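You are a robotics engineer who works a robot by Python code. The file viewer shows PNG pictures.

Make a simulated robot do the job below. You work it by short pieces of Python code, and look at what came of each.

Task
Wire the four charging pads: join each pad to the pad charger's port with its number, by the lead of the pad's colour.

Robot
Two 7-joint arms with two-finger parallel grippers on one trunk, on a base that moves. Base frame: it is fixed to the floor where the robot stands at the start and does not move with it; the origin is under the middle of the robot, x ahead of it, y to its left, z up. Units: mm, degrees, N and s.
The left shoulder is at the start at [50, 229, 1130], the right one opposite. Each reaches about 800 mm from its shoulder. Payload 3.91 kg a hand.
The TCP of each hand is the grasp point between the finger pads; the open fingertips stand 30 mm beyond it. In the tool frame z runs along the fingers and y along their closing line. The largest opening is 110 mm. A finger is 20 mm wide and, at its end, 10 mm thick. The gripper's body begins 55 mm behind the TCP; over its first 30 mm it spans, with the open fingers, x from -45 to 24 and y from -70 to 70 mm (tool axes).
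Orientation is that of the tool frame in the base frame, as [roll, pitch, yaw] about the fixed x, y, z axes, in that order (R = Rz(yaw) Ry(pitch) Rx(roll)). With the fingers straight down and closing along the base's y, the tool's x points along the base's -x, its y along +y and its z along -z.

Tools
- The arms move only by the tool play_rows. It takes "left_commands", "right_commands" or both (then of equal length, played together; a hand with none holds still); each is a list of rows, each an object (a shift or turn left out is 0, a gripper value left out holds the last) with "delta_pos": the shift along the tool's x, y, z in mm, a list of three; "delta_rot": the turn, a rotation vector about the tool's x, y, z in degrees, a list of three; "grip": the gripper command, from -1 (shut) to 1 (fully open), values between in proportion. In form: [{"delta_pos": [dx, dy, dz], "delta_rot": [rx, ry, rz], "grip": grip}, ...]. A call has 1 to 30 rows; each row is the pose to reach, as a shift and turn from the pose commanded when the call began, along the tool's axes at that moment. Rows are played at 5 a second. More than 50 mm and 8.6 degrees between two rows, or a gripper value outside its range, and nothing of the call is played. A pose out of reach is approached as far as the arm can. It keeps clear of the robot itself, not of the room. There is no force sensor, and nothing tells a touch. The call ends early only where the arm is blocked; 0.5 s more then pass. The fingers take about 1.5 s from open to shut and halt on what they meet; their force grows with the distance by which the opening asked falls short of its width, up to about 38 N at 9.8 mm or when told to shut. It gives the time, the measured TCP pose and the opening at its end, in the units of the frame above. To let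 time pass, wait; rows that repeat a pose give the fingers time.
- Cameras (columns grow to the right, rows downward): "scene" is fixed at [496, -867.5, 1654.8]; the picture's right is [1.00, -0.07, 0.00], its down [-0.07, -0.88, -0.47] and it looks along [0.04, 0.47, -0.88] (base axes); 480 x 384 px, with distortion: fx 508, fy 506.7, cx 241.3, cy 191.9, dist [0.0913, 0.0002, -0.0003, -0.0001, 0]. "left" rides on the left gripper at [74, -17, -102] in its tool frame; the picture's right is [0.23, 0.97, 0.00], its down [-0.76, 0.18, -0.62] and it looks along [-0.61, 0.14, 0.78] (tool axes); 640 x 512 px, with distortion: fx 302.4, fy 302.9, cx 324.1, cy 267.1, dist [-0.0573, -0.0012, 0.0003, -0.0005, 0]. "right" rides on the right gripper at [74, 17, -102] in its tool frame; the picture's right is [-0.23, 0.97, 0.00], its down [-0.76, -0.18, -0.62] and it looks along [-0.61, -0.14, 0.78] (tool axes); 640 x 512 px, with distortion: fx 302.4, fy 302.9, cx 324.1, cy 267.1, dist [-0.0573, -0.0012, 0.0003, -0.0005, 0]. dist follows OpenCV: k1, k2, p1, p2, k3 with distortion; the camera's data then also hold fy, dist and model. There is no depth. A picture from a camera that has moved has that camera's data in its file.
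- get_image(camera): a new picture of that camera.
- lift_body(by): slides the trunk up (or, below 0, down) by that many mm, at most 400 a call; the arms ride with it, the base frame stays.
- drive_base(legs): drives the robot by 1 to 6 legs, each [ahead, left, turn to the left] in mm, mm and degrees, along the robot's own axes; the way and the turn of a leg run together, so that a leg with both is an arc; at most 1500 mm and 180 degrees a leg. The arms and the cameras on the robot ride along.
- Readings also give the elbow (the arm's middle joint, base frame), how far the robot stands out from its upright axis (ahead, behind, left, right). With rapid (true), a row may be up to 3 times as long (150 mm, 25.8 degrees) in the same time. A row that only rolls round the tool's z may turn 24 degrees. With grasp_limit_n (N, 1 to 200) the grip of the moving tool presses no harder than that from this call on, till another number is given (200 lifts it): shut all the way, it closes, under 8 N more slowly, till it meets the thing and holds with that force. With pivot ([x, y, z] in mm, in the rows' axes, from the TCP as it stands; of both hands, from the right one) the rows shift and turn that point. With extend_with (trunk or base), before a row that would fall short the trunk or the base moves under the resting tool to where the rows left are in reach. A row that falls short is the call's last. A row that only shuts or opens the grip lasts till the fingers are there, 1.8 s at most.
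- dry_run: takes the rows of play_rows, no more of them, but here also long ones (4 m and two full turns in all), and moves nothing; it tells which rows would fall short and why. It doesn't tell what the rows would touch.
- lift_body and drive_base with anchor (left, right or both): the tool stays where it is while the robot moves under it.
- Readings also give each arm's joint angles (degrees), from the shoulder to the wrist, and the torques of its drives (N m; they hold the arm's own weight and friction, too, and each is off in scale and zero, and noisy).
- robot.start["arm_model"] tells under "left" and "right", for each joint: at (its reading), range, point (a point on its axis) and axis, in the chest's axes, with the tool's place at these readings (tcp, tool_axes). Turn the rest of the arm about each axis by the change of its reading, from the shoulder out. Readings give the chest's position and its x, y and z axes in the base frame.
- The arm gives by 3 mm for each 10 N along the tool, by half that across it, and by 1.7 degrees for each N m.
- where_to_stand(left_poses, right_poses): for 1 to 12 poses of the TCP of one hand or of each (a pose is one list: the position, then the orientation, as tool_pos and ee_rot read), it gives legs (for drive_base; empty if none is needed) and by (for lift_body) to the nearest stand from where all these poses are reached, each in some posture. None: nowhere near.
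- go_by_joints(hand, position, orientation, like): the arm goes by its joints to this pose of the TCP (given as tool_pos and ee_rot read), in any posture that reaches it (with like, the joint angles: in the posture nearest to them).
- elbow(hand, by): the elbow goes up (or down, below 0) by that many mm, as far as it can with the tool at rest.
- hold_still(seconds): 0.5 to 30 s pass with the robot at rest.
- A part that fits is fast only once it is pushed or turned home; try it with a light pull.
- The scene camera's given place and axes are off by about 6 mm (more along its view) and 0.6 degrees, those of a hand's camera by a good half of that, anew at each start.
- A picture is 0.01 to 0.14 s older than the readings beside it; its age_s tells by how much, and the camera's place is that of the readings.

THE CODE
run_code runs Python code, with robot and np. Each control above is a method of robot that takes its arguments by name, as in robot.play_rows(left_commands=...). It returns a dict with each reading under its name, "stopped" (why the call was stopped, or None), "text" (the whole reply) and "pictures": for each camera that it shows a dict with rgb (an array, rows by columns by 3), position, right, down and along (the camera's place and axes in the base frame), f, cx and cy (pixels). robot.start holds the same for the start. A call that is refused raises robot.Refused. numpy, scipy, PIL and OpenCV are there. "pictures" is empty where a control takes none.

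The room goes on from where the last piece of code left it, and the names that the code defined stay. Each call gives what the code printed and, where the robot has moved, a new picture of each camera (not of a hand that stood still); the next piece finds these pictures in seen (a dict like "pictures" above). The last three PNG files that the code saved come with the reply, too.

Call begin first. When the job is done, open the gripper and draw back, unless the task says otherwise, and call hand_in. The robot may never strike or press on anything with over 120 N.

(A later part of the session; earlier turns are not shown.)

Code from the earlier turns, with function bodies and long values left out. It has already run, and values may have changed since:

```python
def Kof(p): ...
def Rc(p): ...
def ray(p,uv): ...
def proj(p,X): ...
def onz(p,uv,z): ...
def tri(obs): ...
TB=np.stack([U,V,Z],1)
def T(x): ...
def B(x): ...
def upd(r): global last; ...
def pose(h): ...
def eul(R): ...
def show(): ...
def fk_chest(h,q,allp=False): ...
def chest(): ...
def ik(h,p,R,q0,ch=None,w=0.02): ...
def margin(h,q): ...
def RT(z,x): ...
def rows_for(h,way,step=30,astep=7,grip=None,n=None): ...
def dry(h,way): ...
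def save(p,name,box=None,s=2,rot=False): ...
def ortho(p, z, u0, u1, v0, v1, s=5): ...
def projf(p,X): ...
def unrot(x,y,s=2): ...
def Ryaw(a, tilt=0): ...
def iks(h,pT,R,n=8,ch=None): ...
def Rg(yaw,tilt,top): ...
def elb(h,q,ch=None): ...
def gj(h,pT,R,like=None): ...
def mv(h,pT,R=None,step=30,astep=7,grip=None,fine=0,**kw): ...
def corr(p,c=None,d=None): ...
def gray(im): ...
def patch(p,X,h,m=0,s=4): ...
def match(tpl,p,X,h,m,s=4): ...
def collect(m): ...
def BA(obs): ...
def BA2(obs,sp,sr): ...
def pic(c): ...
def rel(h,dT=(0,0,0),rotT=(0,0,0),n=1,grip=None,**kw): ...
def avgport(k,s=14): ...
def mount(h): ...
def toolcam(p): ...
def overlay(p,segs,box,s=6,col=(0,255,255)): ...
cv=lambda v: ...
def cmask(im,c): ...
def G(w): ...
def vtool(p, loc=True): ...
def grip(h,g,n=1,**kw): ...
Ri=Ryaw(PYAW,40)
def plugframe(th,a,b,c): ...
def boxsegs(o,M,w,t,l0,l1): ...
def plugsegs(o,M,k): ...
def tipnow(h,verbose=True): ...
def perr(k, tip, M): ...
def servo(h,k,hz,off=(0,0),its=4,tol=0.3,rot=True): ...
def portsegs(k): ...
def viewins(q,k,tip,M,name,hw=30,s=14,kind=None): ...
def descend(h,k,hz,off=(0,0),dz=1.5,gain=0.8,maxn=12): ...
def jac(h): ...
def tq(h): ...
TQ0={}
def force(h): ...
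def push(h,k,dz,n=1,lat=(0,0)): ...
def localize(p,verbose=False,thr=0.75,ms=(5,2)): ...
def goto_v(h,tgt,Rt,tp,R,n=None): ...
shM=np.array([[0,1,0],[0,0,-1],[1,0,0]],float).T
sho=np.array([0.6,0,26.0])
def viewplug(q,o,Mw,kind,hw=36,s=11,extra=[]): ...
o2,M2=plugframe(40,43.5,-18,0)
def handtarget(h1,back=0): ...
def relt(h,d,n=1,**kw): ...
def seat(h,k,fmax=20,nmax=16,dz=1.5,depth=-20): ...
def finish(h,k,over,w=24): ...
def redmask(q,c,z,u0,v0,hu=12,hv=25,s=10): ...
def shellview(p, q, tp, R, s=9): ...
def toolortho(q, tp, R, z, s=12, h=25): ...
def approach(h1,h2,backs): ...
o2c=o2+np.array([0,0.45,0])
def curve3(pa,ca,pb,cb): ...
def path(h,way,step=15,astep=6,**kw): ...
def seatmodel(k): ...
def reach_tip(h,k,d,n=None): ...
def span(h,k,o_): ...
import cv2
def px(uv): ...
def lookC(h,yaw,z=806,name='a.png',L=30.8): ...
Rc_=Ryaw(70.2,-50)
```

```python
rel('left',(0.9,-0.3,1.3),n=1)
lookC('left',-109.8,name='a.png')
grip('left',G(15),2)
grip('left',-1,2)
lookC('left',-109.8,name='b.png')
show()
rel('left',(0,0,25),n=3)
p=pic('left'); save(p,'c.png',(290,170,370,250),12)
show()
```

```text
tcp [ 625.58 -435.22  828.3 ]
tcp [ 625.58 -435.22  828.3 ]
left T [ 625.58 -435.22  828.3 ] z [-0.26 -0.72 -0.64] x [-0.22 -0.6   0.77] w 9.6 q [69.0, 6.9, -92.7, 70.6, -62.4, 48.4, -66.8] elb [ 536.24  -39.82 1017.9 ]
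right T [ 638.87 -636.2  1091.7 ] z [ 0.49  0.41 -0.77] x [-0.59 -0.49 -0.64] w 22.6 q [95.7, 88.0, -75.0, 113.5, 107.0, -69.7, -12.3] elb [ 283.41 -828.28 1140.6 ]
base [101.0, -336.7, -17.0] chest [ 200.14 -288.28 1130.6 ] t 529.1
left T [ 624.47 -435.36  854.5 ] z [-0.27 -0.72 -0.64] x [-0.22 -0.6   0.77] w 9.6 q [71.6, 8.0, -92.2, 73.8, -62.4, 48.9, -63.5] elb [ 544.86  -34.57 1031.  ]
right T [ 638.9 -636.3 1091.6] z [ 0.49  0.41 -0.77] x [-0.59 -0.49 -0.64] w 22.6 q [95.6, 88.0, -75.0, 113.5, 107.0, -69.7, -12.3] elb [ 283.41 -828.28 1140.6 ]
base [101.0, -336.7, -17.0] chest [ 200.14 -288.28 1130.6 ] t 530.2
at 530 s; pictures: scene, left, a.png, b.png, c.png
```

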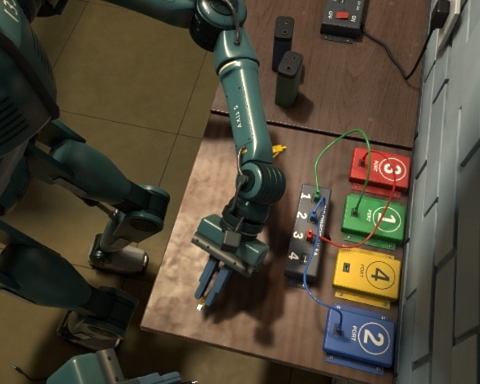

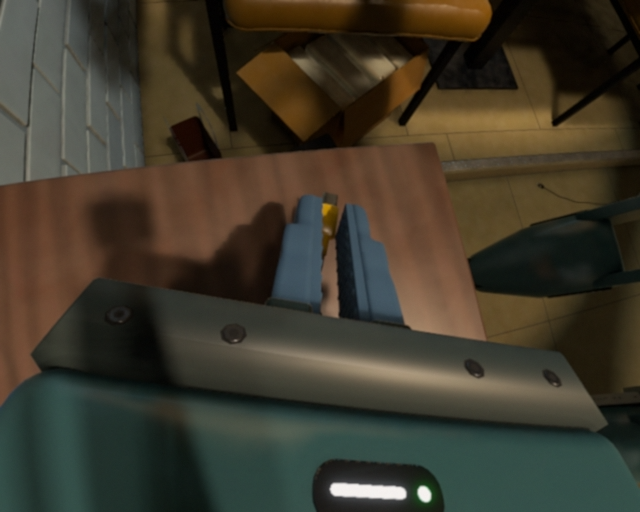

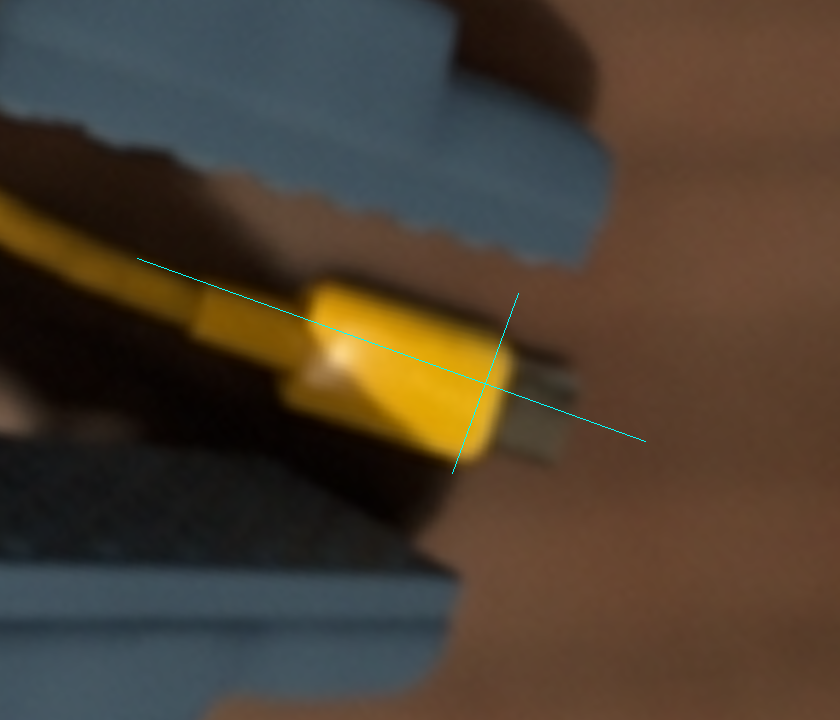

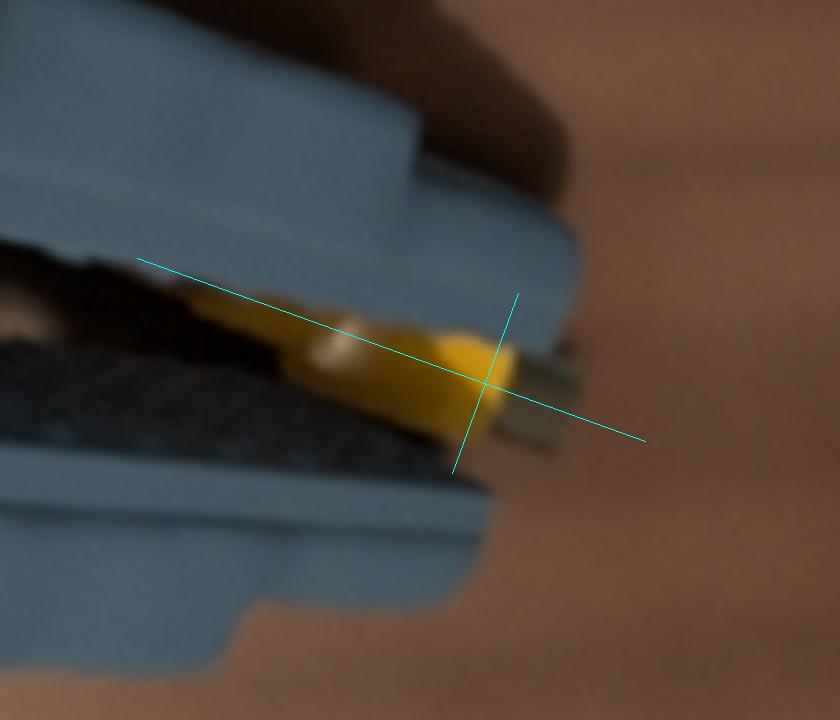

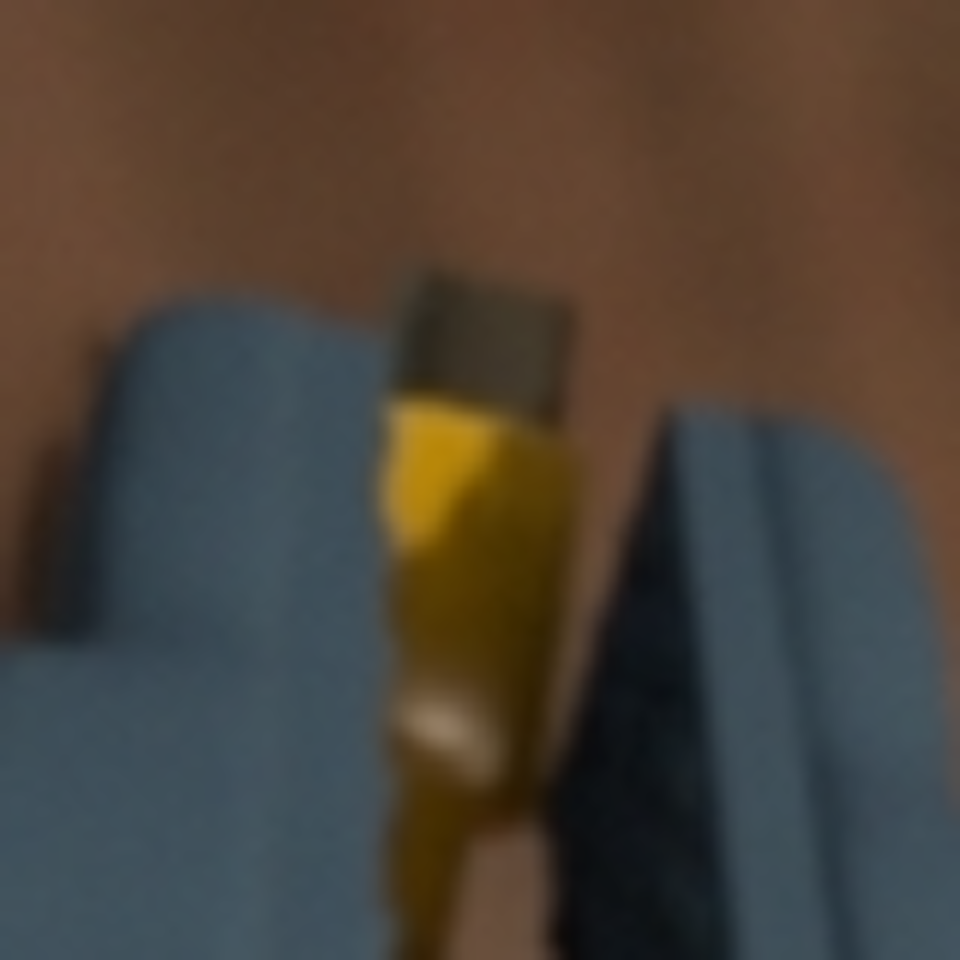

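```python
path('left',[([620,-410,940],Ryaw(70,-45)),([640,-380,975],Ryaw(55,-10)),([720,-350,970],Ryaw(20,20)),([780,-345,950],Ri)],step=25,astep=6)
mv('left',[813,-342,925],Ri,step=15)
mv('left',[813.5,-342,884],Ri,step=12)
show()
tipo,tipM=plugframe(40,36.7,-23.5,0.45)
tip,M,p,q,n=tipnow('left')
print(perr('y',tip,M),n)
save(viewplug(q,B(tip),TB@M,'C',hw=30,s=14),'b.png',None,1)
viewins(q,'y',tip,M,'a.png',hw=60,s=5)
s=pic('scene'); save(s,'c.png',(120,60,440,384),3)
```

```text
left T [ 813.14 -340.57  886.  ] z [ 0.64 -0.01 -0.77] x [-0.77  0.01 -0.64] w 9.6 q [97.7, -5.5, -122.5, 66.1, -113.3, 53.0, -91.8] elb [ 553.02 -101.33 1154.6 ]
right T [ 638.87 -636.2  1091.7 ] z [ 0.49  0.41 -0.77] x [-0.59 -0.49 -0.64] w 22.6 q [95.9, 87.8, -74.6, 113.3, 107.1, -70.2, -12.2] elb [ 284.78 -825.64 1133.6 ]
base [101.0, -336.7, -17.0] chest [ 200.46 -289.96 1125.9 ] t 537.8
(array([-0.26,  0.46, 25.18]), array([ 0.21, -0.08,  0.16])) 9
at 538 s; pictures: scene, left, b.png, a.png, c.png
```

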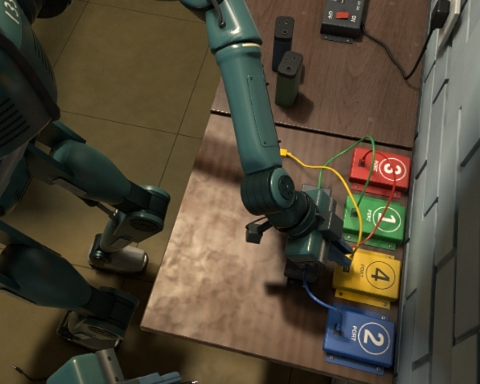

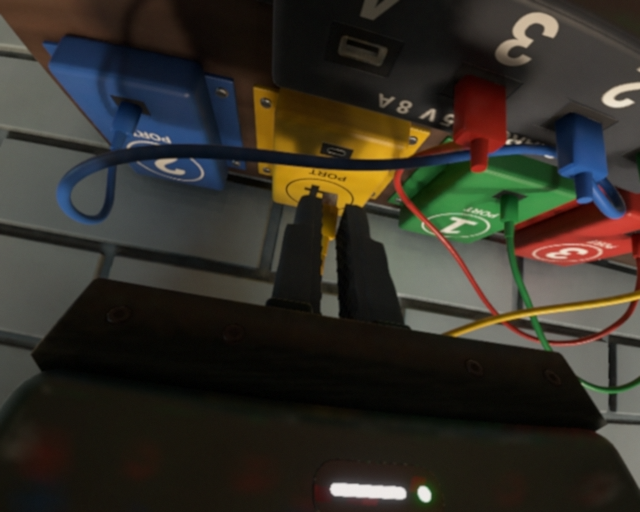

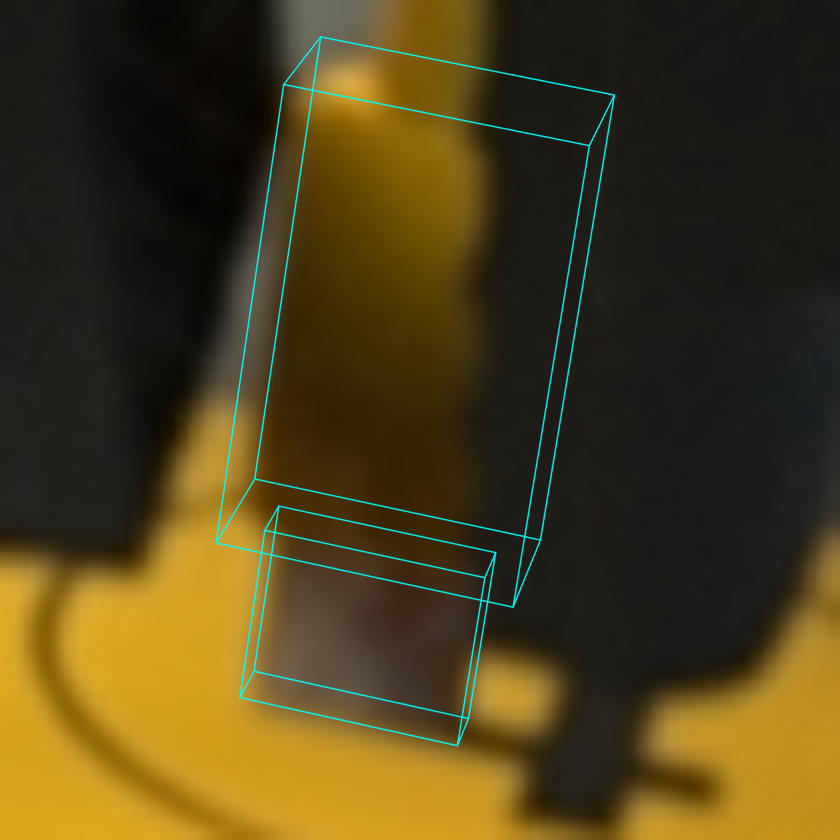

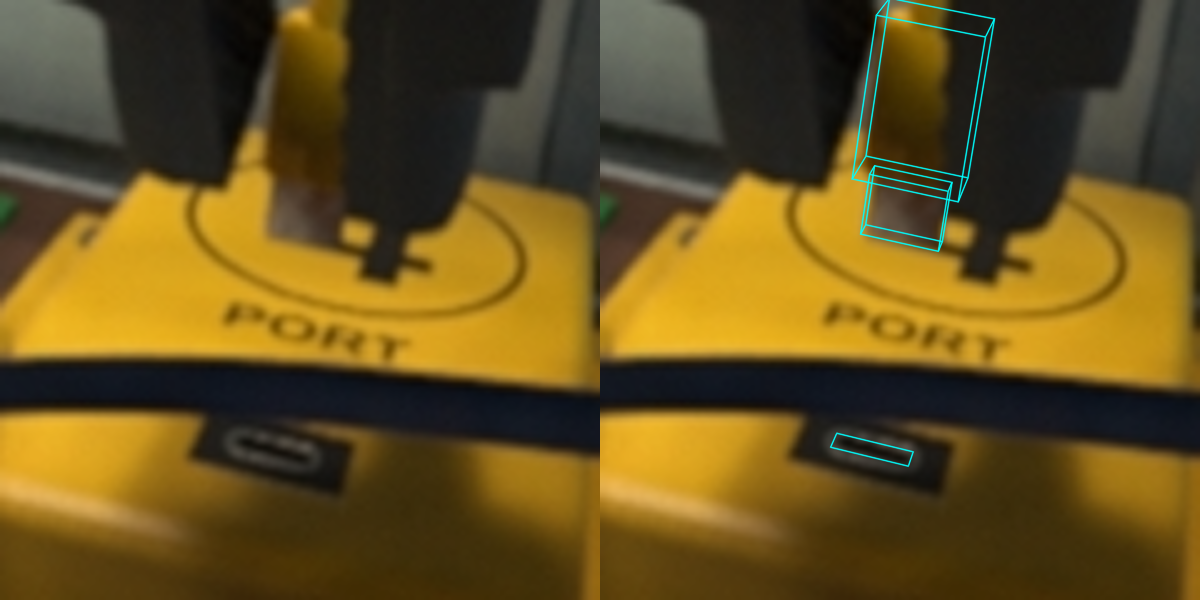

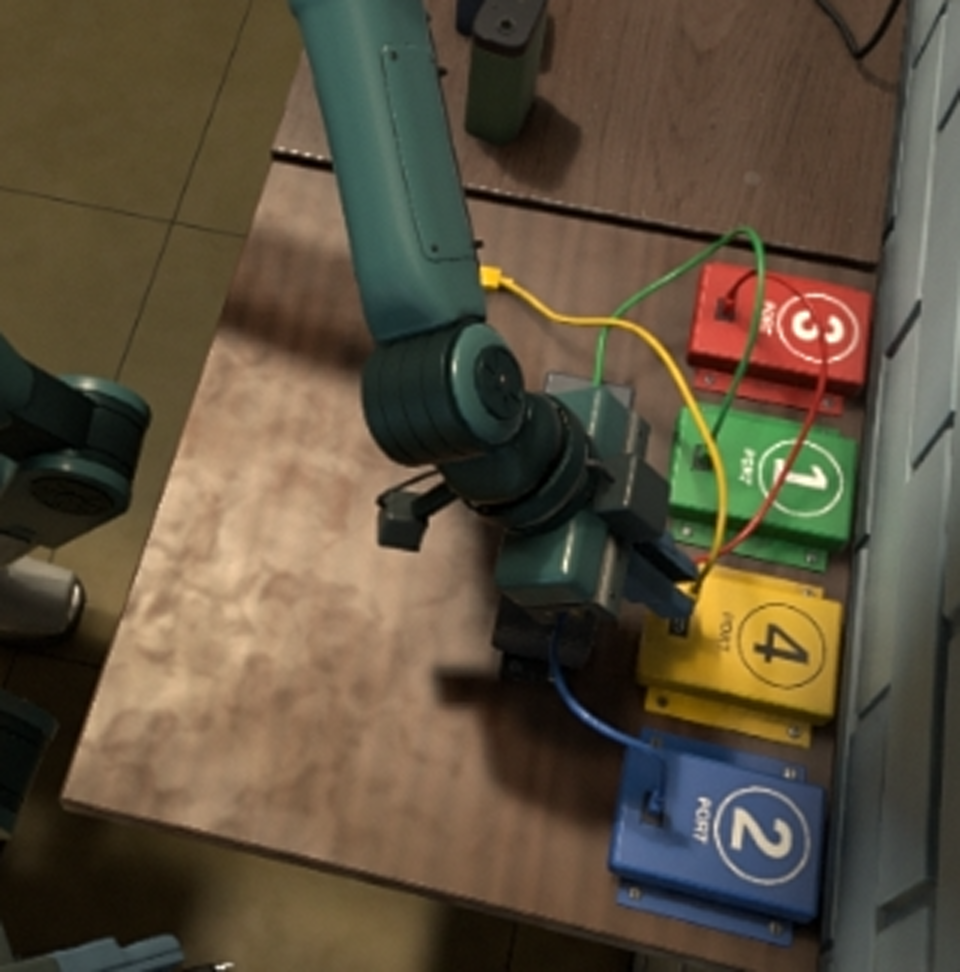

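```python
tipo,tipM=plugframe(40,36.9,-23.5,0.3)
rel('left',(0.2,-0.3,-16),n=4)
r=servo('left','y',6,its=2)
tip,M,p,q,n=tipnow('left')
print(perr('y',tip,M),n)
viewins(q,'y',tip,M,'a.png',hw=34,s=9)
```

```text
tip [-1.12  0.01  7.95] rot [ 0.23 -0.05  0.19] n 8
  tip [-0.47  0.1   5.68] rot [ 0.25 -0.13  0.17] n 8
  tip [0.31 0.19 6.61] rot [ 0.25 -0.14  0.16] n 8
(array([0.31, 0.19, 6.61]), array([ 0.25, -0.14,  0.16])) 8
at 540 s; pictures: scene, left, a.png
```

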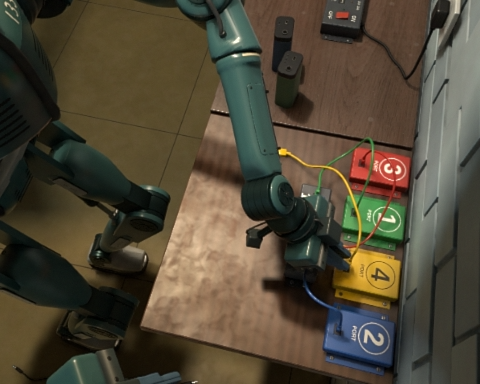

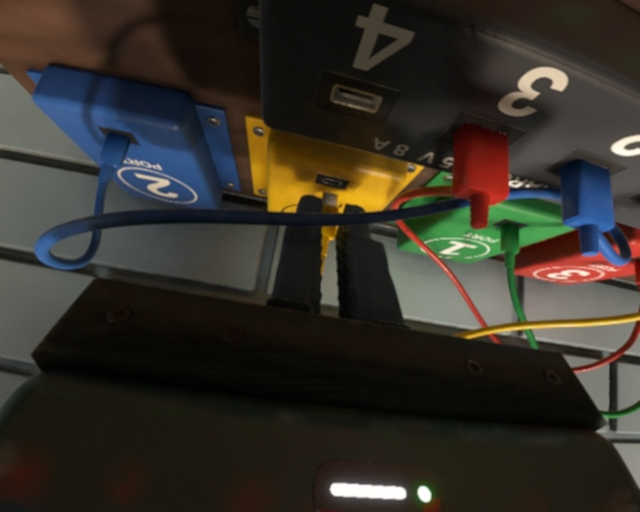

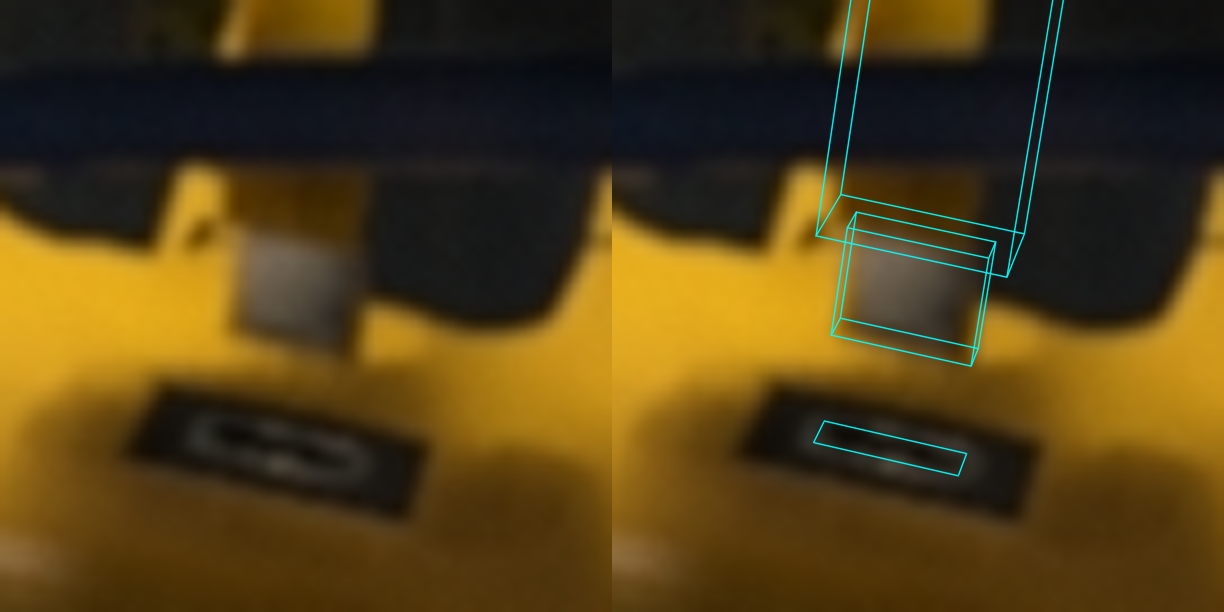

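```python
tipo,tipM=plugframe(40,36.7,-23.5,0.35)
r=descend('left','y',1.2)
TQ0['left']=tq('left')
tip,M,p,q,n=tipnow('left'); e=perr('y',tip,M)[0]
r=push('left','y',1.3,1,tuple(np.clip(-0.6*e[:2],-0.6,0.6)))
r=push('left','y',1.3,1,(0,0))
r=push('left','y',1.3,1,(0,0))
tip,M,p,q,n=tipnow('left')
viewins(q,'y',tip,M,'a.png',hw=34,s=9)
```

```text
start [0.3  0.24 6.81] [ 0.25 -0.15  0.16] 8
  push 1.5 [-0.2 -0.2] tip [0.46 0.34 5.89] rot [ 0.26 -0.12  0.14] 8 F 
  push 1.5 [-0.4 -0.3] tip [-0.19 -0.78  3.63] rot [ 0.24 -0.09  0.14] 7 F 
  push 1.5 [0.1 0.6] tip [0.42 0.32 2.52] rot [ 0.26 -0.1   0.18] 8 F 
  push 1.3 [-0.3 -0.3] tip [0.51 0.48 1.54] rot [ 0.26 -0.1   0.15] 8 F 
  push 1.3 [-0.3 -0.3] tip [ 0.14 -0.59  0.6 ] rot [0.31 0.08 0.12] 6 F [ 0. -0. -1.]
  push 1.3 [0 0] tip [ 0.18 -0.64  0.03] rot [0.28 0.17 0.14] 5 F [-0. -0. -2.]
  push 1.3 [0 0] tip [ 0.17 -0.49 -0.65] rot [0.29 0.24 0.1 ] 5 F [ 0. -0. -3.]
at 543 s; pictures: scene, left, a.png
```

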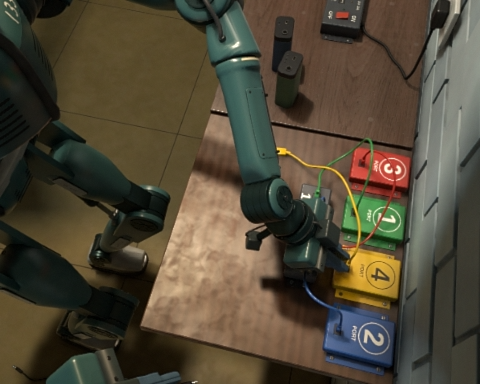

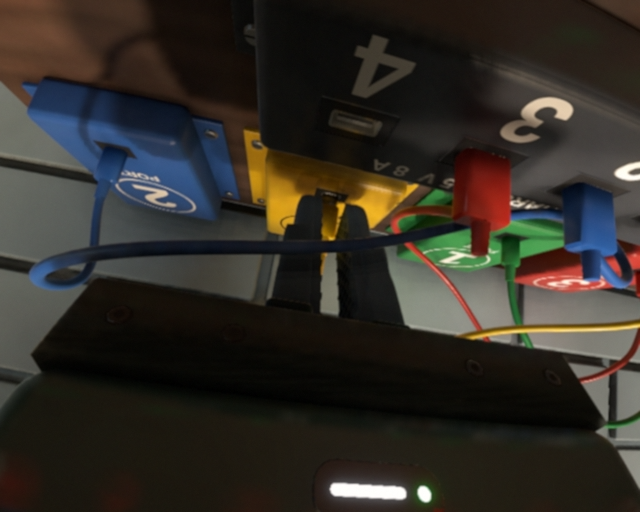

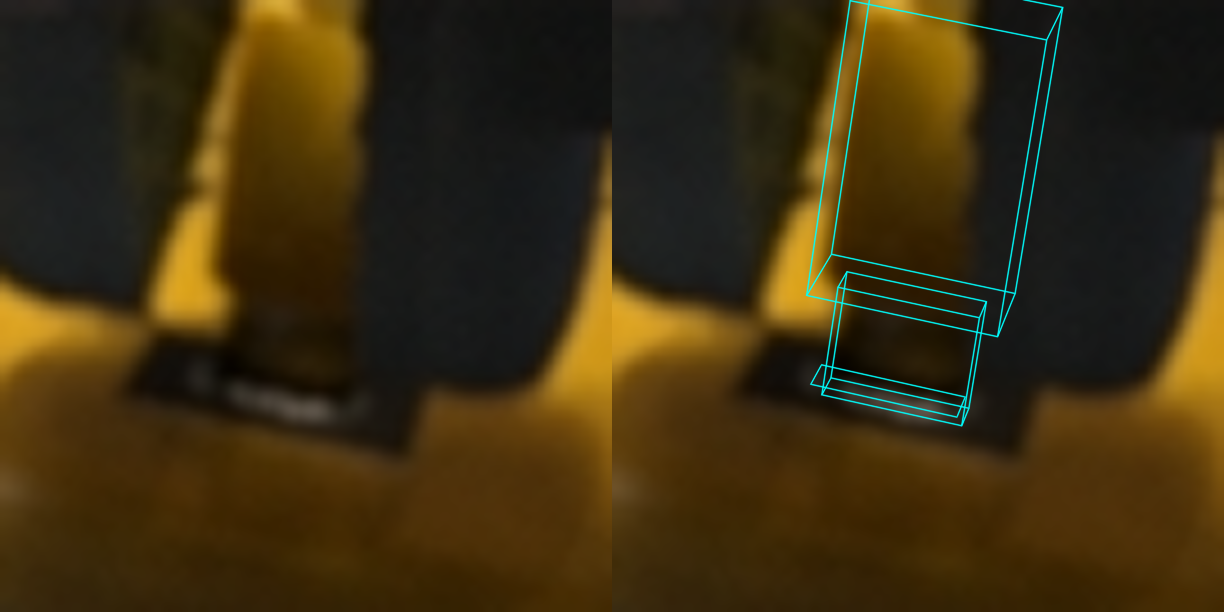

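```python
r=push('left','y',1.0,1,(0,0.5))
r=push('left','y',1.3,1,(0,0))
r=push('left','y',1.3,1,(0,0))
tip,M,p,q,n=tipnow('left')
viewins(q,'y',tip,M,'a.png',hw=34,s=9)
```

```text
push 1.0 [0.  0.5] tip [ 0.18 -0.49 -0.76] rot [0.28 0.27 0.08] 5 F [ 2. -1. -5.]
  push 1.3 [0 0] tip [ 0.2  -0.51 -0.94] rot [0.36 0.51 0.18] 4 F [-0.  1. -5.]
  push 1.3 [0 0] tip [ 0.17 -0.47 -1.39] rot [0.26 0.57 0.26] 4 F [ 1.  0. -7.]
at 545 s; pictures: scene, a.png
```

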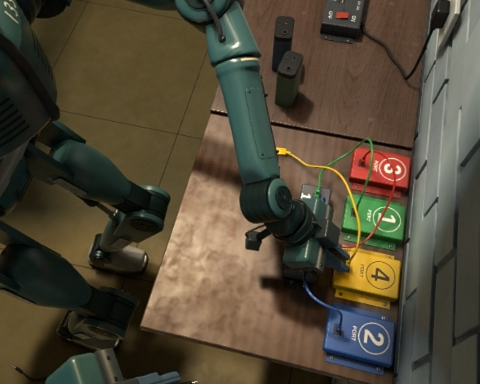

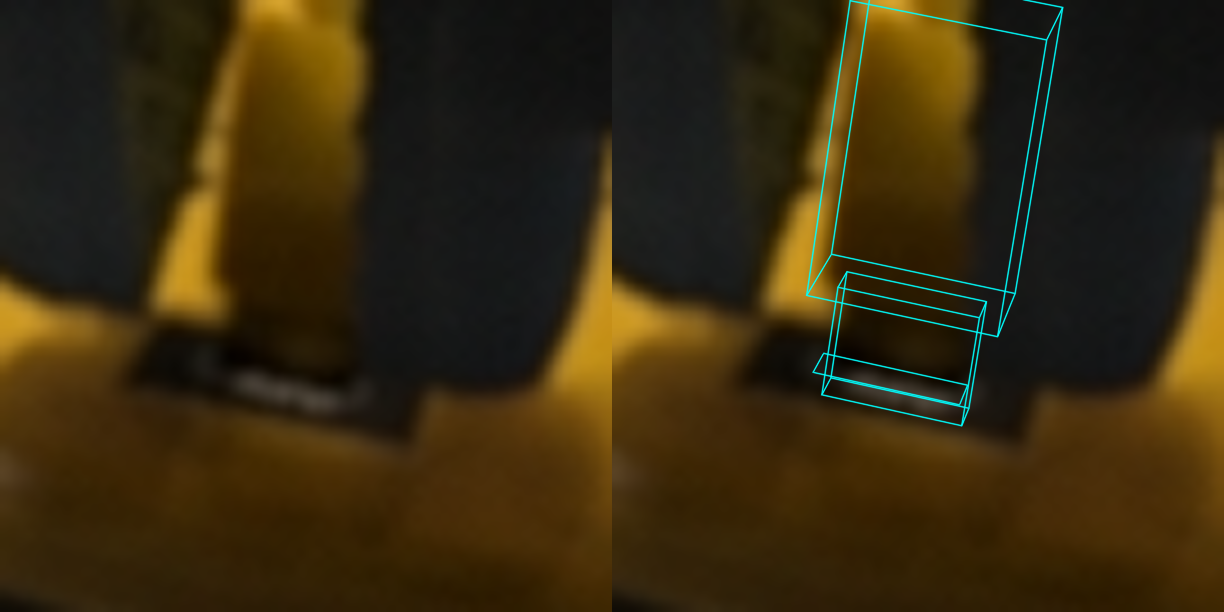

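```python
es=seat('left','y',fmax=17,nmax=10)
tip,M,p,q,n=tipnow('left')
viewins(q,'y',tip,M,'a.png',hw=34,s=9)
```

```text
push 1.5 [0 0] tip [ 0.19 -0.45 -2.05] rot [0.22 0.66 0.27] 4 F [ 1.  1. -7.]
  push 1.5 [0 0] tip [ 0.19 -0.46 -2.51] rot [0.22 0.71 0.29] 4 F [ 1.  1. -8.]
  push 1.5 [0 0] tip [ 0.19 -0.53 -3.1 ] rot [0.13 0.79 0.13] 4 F [ 1. -1. -9.]
  push 1.5 [0 0] tip [ 0.2  -0.64 -6.1 ] rot [0.07 0.64 0.15] 4 F [ 3. -1. -8.]
  push 1.5 [0 0] tip [ 0.25 -0.65 -6.62] rot [0.15 0.79 0.17] 4 F [-0.  2. -8.]
  push 1.5 [0 0] tip [ 0.3  -0.58 -6.74] rot [0.14 0.96 0.22] 4 F [  2.   0. -11.]
  push 1.5 [0 0] tip [ 0.28 -0.62 -6.75] rot [0.22 1.06 0.23] 4 F [  3.  -0. -13.]
  push 1.5 [0 0] tip [ 0.29 -0.66 -6.8 ] rot [0.21 1.17 0.25] 4 F [  2.   0. -14.]
  push 1.5 [0 0] tip [ 0.45 -0.68 -6.89] rot [0.21 1.4  0.2 ] 4 F [  3.  -0. -17.]
  push 1.5 [0 0] tip [ 0.59 -0.69 -6.99] rot [0.15 1.54 0.16] 4 F [  1.   1. -17.]
at 549 s; pictures: scene, left, a.png
```

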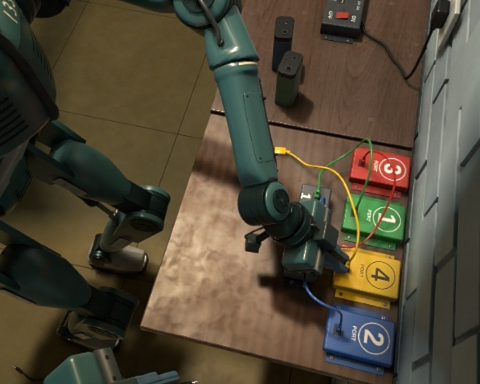

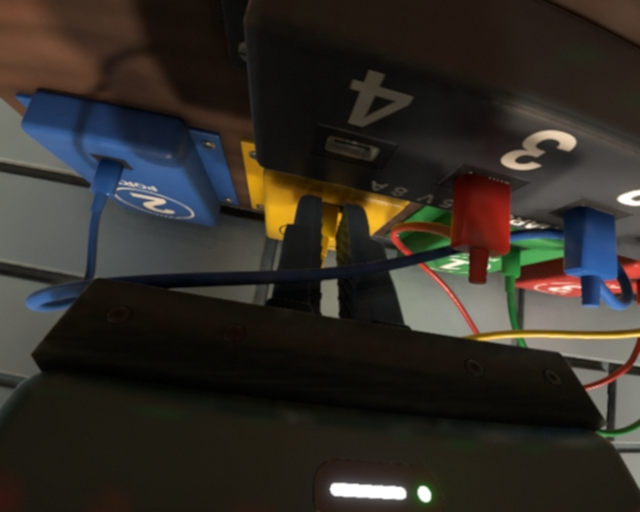

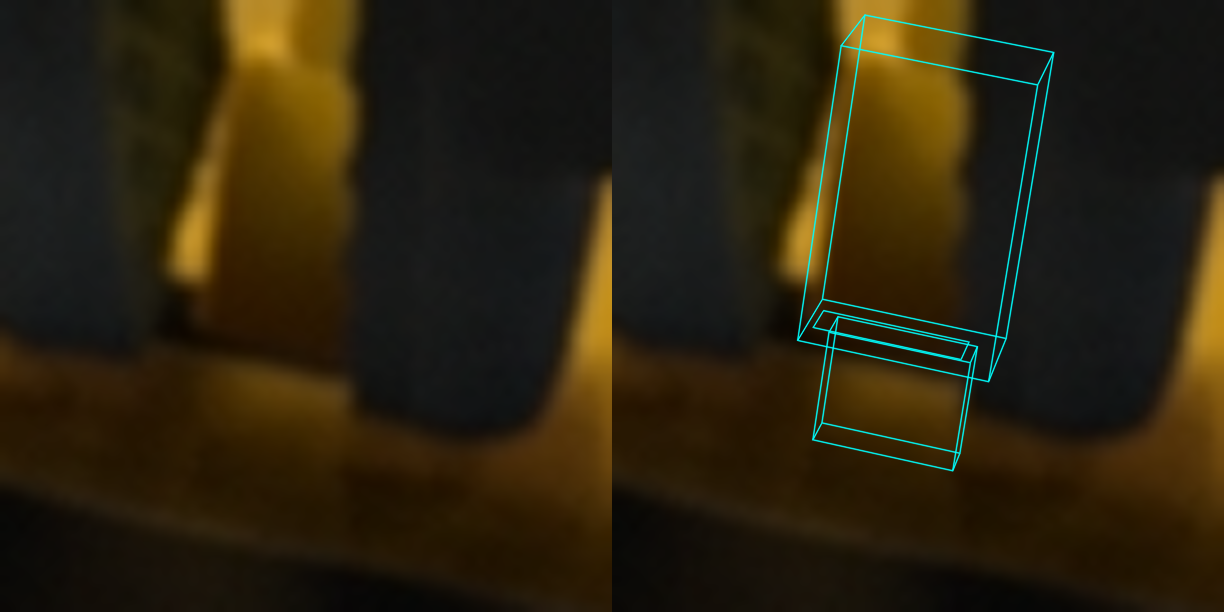

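```python
r=finish('left','y',13.5,w=22)
TQ0.pop('left',None)
rel('left',(-30,0,50),n=3)
show()
p=pic('left'); save(p,'a.png',(0,0,640,400),2,True)
s=pic('scene'); save(s,'c.png',(120,60,440,384),3)
```

```text
push -13.5 [0 0] tip [ 0.43 -0.81 -6.96] rot [0.07 0.21 0.29] 4 F [-1.  1. -1.]
  push -3.5 [0 0] tip [ 0.4  -0.74 -6.9 ] rot [-0.03 -0.19  0.25] 4 F [ 1. -0.  2.]
  push 14.3 [0 0] tip [ 0.66 -0.82 -6.89] rot [0.21 1.25 0.19] 4 F [  0.   2. -12.]
  push -10.3 [0 0] tip [ 0.58 -0.8  -6.96] rot [0.1  0.28 0.35] 4 F [ 0.  1. -2.]
left T [ 750.16 -341.77  932.  ] z [ 0.64 -0.01 -0.76] x [-0.76  0.01 -0.64] w 22.0 q [106.5, -0.6, -118.5, 86.1, -114.8, 61.9, -81.9] elb [ 547.77  -77.5  1204.4 ]
right T [ 638.93 -636.39 1091.5 ] z [ 0.49  0.41 -0.77] x [-0.59 -0.49 -0.64] w 22.6 q [96.1, 87.6, -74.4, 113.1, 107.3, -70.6, -12.1] elb [ 288.1  -825.53 1132.9 ]
base [101.0, -336.7, -17.0] chest [ 200.85 -287.21 1124.1 ] t 554.8
at 555 s; pictures: scene, left, a.png, c.png
```

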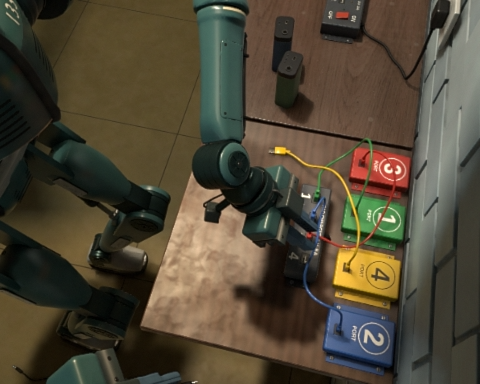

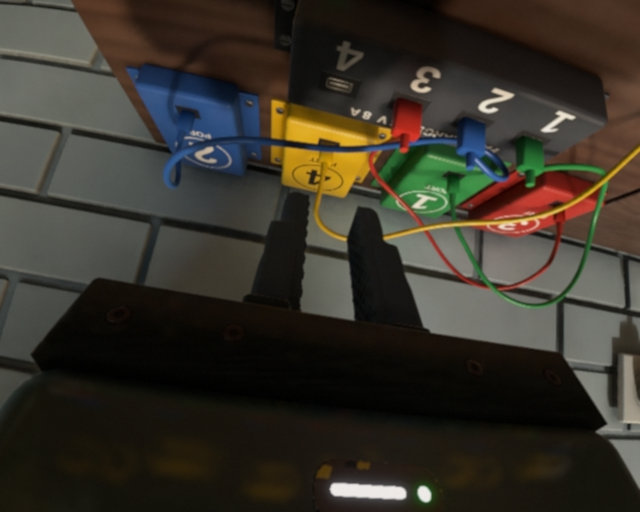

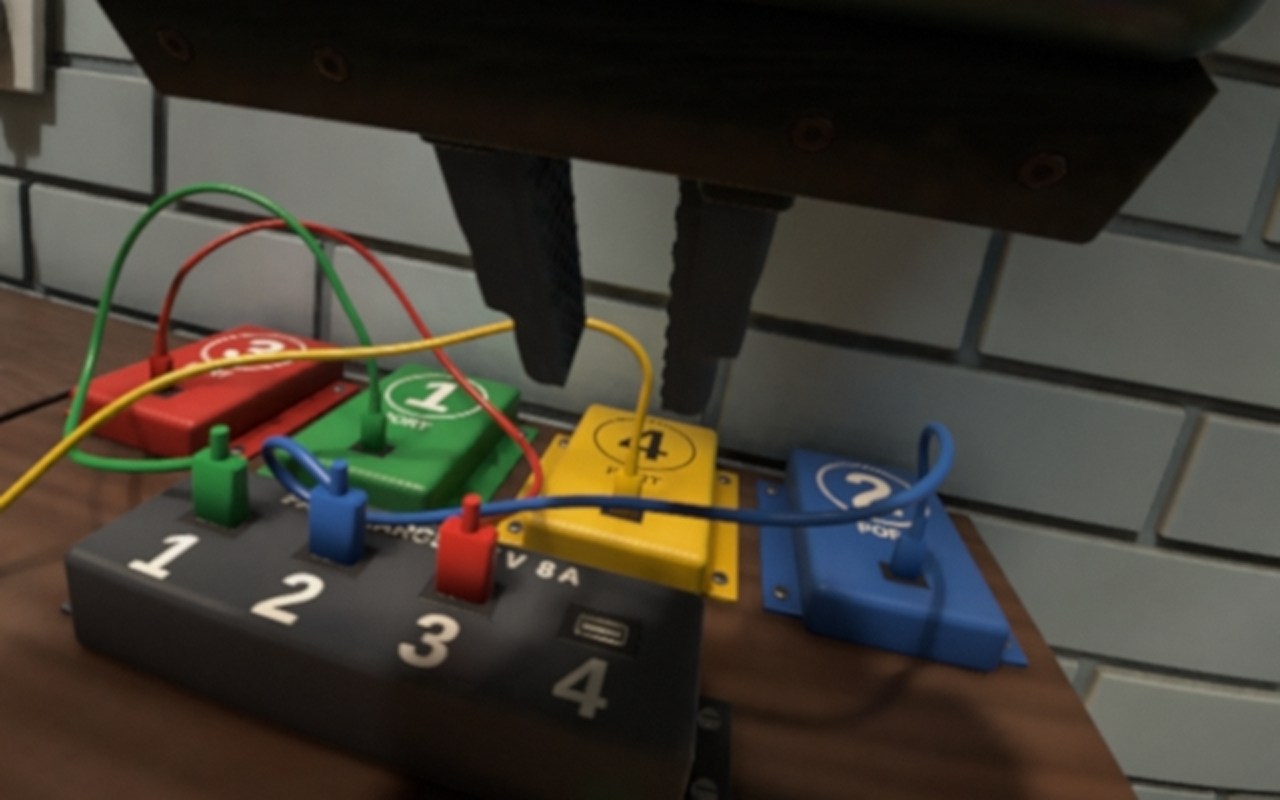

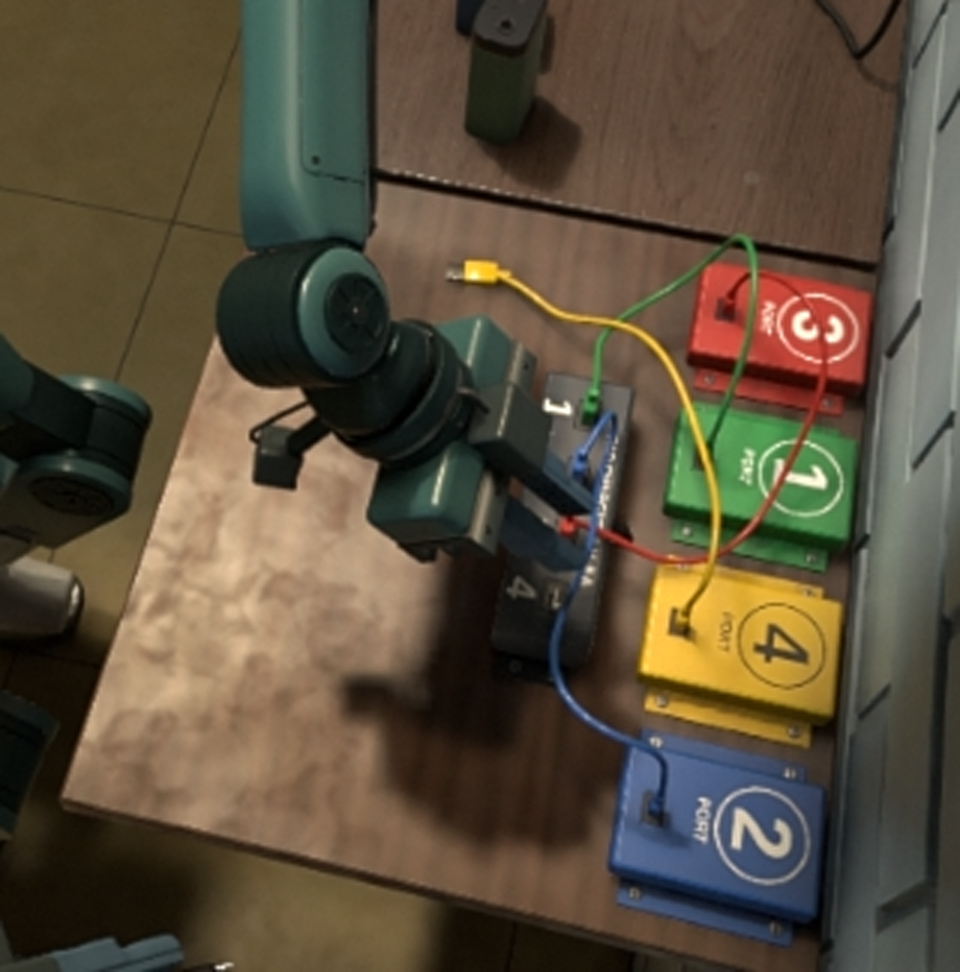

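```python
s=pic('scene')
print(T(onz(s,(269,150.5),806)) , T(onz(s,(286,150.7),806)), onz(s,(269,150.5),806))
way=[([690,-260,960],Ryaw(-3,20)),([645,-145,900],Ryaw(-8,0))]
print(dry('left',way))
path('left',way,step=30,astep=7)
show()
p=pic('left')
tp,R,q=vtool(p)
print(tp)
save(ortho(q,807,620,700,-165,-95,12),'a.png',None,1)
```

```text
[ 661.23 -128.46  806.  ] [ 694.09 -121.18  806.  ] [ 591.43 -322.39  806.  ]
every row is in reach
left T [ 643.44 -145.24  900.1 ] z [-0.  0. -1.] x [-0.99  0.14  0.01] w 22.0 q [105.4, 34.2, -116.4, 104.0, -81.2, 70.3, -123.0] elb [ 509.72  102.31 1193.9 ]
right T [ 638.8  -636.65 1091.6 ] z [ 0.49  0.41 -0.77] x [-0.59 -0.49 -0.64] w 22.6 q [95.7, 87.9, -74.8, 113.4, 107.1, -69.9, -12.2] elb [ 283.58 -825.18 1135.9 ]
base [101.0, -336.7, -17.0] chest [ 201.63 -288.02 1129.  ] t 557.0
[ 643.85 -147.02  901.01]
at 557 s; pictures: scene, left, a.png
```

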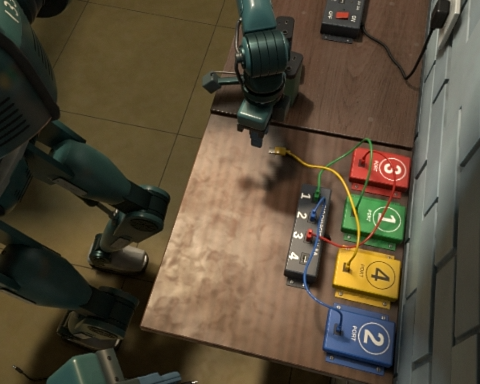

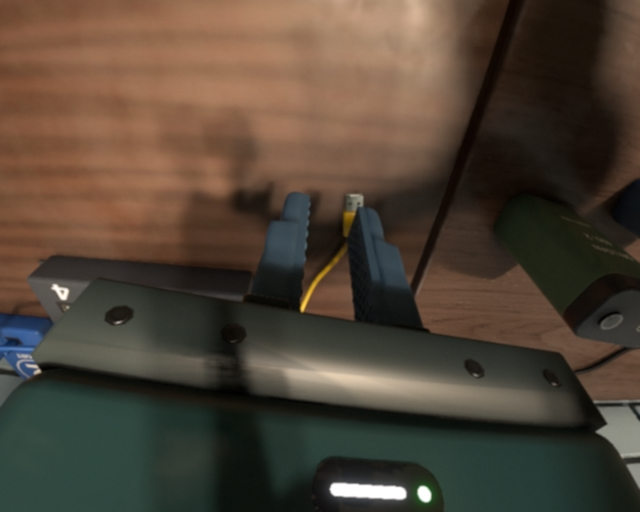

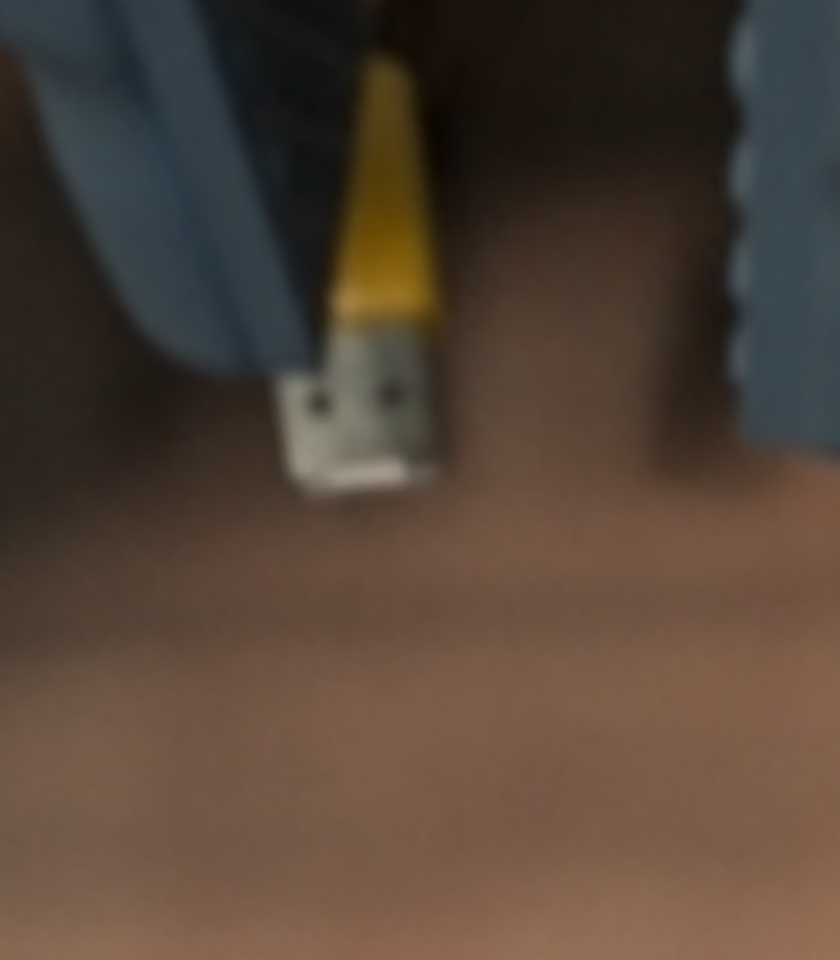

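```python
print('sho',sho,'\nshM',shM,'\no2',o2,'o2c',o2c,'\nM2',M2)
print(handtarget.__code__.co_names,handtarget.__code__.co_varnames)
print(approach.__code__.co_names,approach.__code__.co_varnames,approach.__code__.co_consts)
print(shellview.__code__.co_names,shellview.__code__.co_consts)
def pr(h,pp,RR): print(h,pp,[ (round(m),np.round(qq).astype(int).tolist()) for m,qq in iks(h,pp,RR)[:6]])
pr('left',[661,-128,835],Ryaw(9,0))
for y1,loc in ((-90,[600,-400,890]),(-105,[600,-380,890]),(-120,[600,-370,890])):
    print(y1)
    pr('left',loc,Ryaw(y1,65))
    l2=np.array(loc)+np.array([45*np.cos(np.radians(y1)),45*np.sin(np.radians(y1)),30])
    pr('right',np.round(l2),Ryaw(y1+180,65))
    print(dry('left',[([661,-128,835],Ryaw(9,0)),([661,-150,920],Ryaw(0,0)),([630,-280,920],Ryaw(y1/2,35)),(loc,Ryaw(y1,65))]))
```

```text
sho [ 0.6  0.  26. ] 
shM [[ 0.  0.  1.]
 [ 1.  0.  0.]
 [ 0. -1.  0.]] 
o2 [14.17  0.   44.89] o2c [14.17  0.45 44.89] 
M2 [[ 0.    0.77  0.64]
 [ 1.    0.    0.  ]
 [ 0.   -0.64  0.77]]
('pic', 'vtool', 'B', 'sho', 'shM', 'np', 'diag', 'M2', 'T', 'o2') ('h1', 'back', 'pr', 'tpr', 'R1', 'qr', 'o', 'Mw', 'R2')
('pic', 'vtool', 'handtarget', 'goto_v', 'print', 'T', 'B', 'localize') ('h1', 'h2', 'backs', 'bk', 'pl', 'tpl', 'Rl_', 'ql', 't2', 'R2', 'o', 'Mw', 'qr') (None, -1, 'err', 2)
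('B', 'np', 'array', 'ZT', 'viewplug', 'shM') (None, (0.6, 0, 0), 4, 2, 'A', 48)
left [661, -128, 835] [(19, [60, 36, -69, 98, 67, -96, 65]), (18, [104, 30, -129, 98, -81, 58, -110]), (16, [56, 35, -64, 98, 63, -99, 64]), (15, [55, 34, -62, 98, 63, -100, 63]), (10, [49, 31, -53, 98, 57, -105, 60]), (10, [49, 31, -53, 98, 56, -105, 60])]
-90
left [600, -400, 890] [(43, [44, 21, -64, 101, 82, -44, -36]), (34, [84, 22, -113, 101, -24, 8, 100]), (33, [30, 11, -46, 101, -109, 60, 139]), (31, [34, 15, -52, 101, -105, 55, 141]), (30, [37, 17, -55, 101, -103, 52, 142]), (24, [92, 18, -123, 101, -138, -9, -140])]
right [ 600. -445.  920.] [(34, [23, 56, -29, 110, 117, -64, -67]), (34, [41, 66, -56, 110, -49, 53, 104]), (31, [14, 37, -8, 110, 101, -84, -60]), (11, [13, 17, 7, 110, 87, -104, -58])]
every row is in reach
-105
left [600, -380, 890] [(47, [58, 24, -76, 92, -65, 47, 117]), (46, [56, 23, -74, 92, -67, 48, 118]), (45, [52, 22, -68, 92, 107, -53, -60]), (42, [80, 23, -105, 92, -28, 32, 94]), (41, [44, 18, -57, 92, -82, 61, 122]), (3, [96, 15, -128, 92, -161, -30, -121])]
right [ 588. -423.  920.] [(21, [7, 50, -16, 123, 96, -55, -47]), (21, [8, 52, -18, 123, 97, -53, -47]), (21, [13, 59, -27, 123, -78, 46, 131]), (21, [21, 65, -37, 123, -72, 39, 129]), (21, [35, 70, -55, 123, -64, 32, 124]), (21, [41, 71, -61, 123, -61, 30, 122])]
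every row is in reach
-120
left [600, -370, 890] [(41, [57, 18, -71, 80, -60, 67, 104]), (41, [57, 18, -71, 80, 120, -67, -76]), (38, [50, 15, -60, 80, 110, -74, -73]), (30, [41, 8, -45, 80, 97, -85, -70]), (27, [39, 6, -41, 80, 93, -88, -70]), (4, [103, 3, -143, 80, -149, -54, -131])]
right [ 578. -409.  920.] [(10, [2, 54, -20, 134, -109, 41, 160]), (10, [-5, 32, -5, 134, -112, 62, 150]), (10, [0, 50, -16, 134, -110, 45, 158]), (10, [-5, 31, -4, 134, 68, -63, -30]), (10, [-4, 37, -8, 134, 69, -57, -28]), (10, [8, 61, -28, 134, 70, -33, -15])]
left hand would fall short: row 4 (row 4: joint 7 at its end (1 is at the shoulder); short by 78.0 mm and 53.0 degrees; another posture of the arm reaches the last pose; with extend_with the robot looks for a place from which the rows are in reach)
at 557 s; pictures: scene
```

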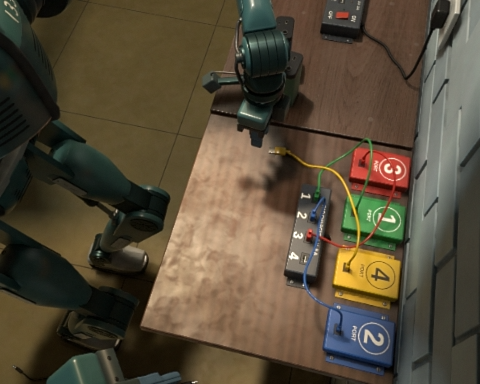

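```python
mv('left',[610,-200,1060],Ryaw(0,0),step=35)
sol=iks('left',[610,-200,1060],Ryaw(0,10),n=16); print([(round(m),np.round(qq).astype(int).tolist()) for m,qq in sol])
gj('left',[610,-200,1060],Ryaw(0,10),like=[120,35,-105,112,100,-88,85])
show()
print(dry('left',[([661,-128,900],Ryaw(9,0)),([661,-128,835],Ryaw(9,0)),([661,-150,920],Ryaw(0,0)),([630,-280,920],Ryaw(-50,35)),([605,-385,885],Ryaw(-100,65))]))
```

```text
[(6, [91, 29, -68, 112, -91, 109, -99]), (5, [90, 29, -67, 112, -92, 110, -99]), (3, [88, 28, -65, 112, 87, -112, 81]), (3, [88, 28, -65, 112, 87, -112, 81]), (3, [88, 28, -65, 112, 87, -112, 81])]
left T [ 609.63 -199.4  1059.7 ] z [ 0.17  0.   -0.98] x [-0.98 -0.   -0.17] w 22.0 q [116.3, 31.8, -97.1, 111.4, 103.6, -86.7, 78.1] elb [ 494.91   88.8  1248.7 ]
right T [ 638.78 -636.23 1091.8 ] z [ 0.49  0.41 -0.77] x [-0.59 -0.49 -0.64] w 22.6 q [95.8, 87.8, -74.7, 113.3, 107.2, -70.1, -12.2] elb [ 282.86 -826.88 1135.5 ]
base [101.0, -336.7, -17.0] chest [ 201.16 -289.84 1126.7 ] t 563.2
every row is in reach
at 563 s; pictures: scene, left
```

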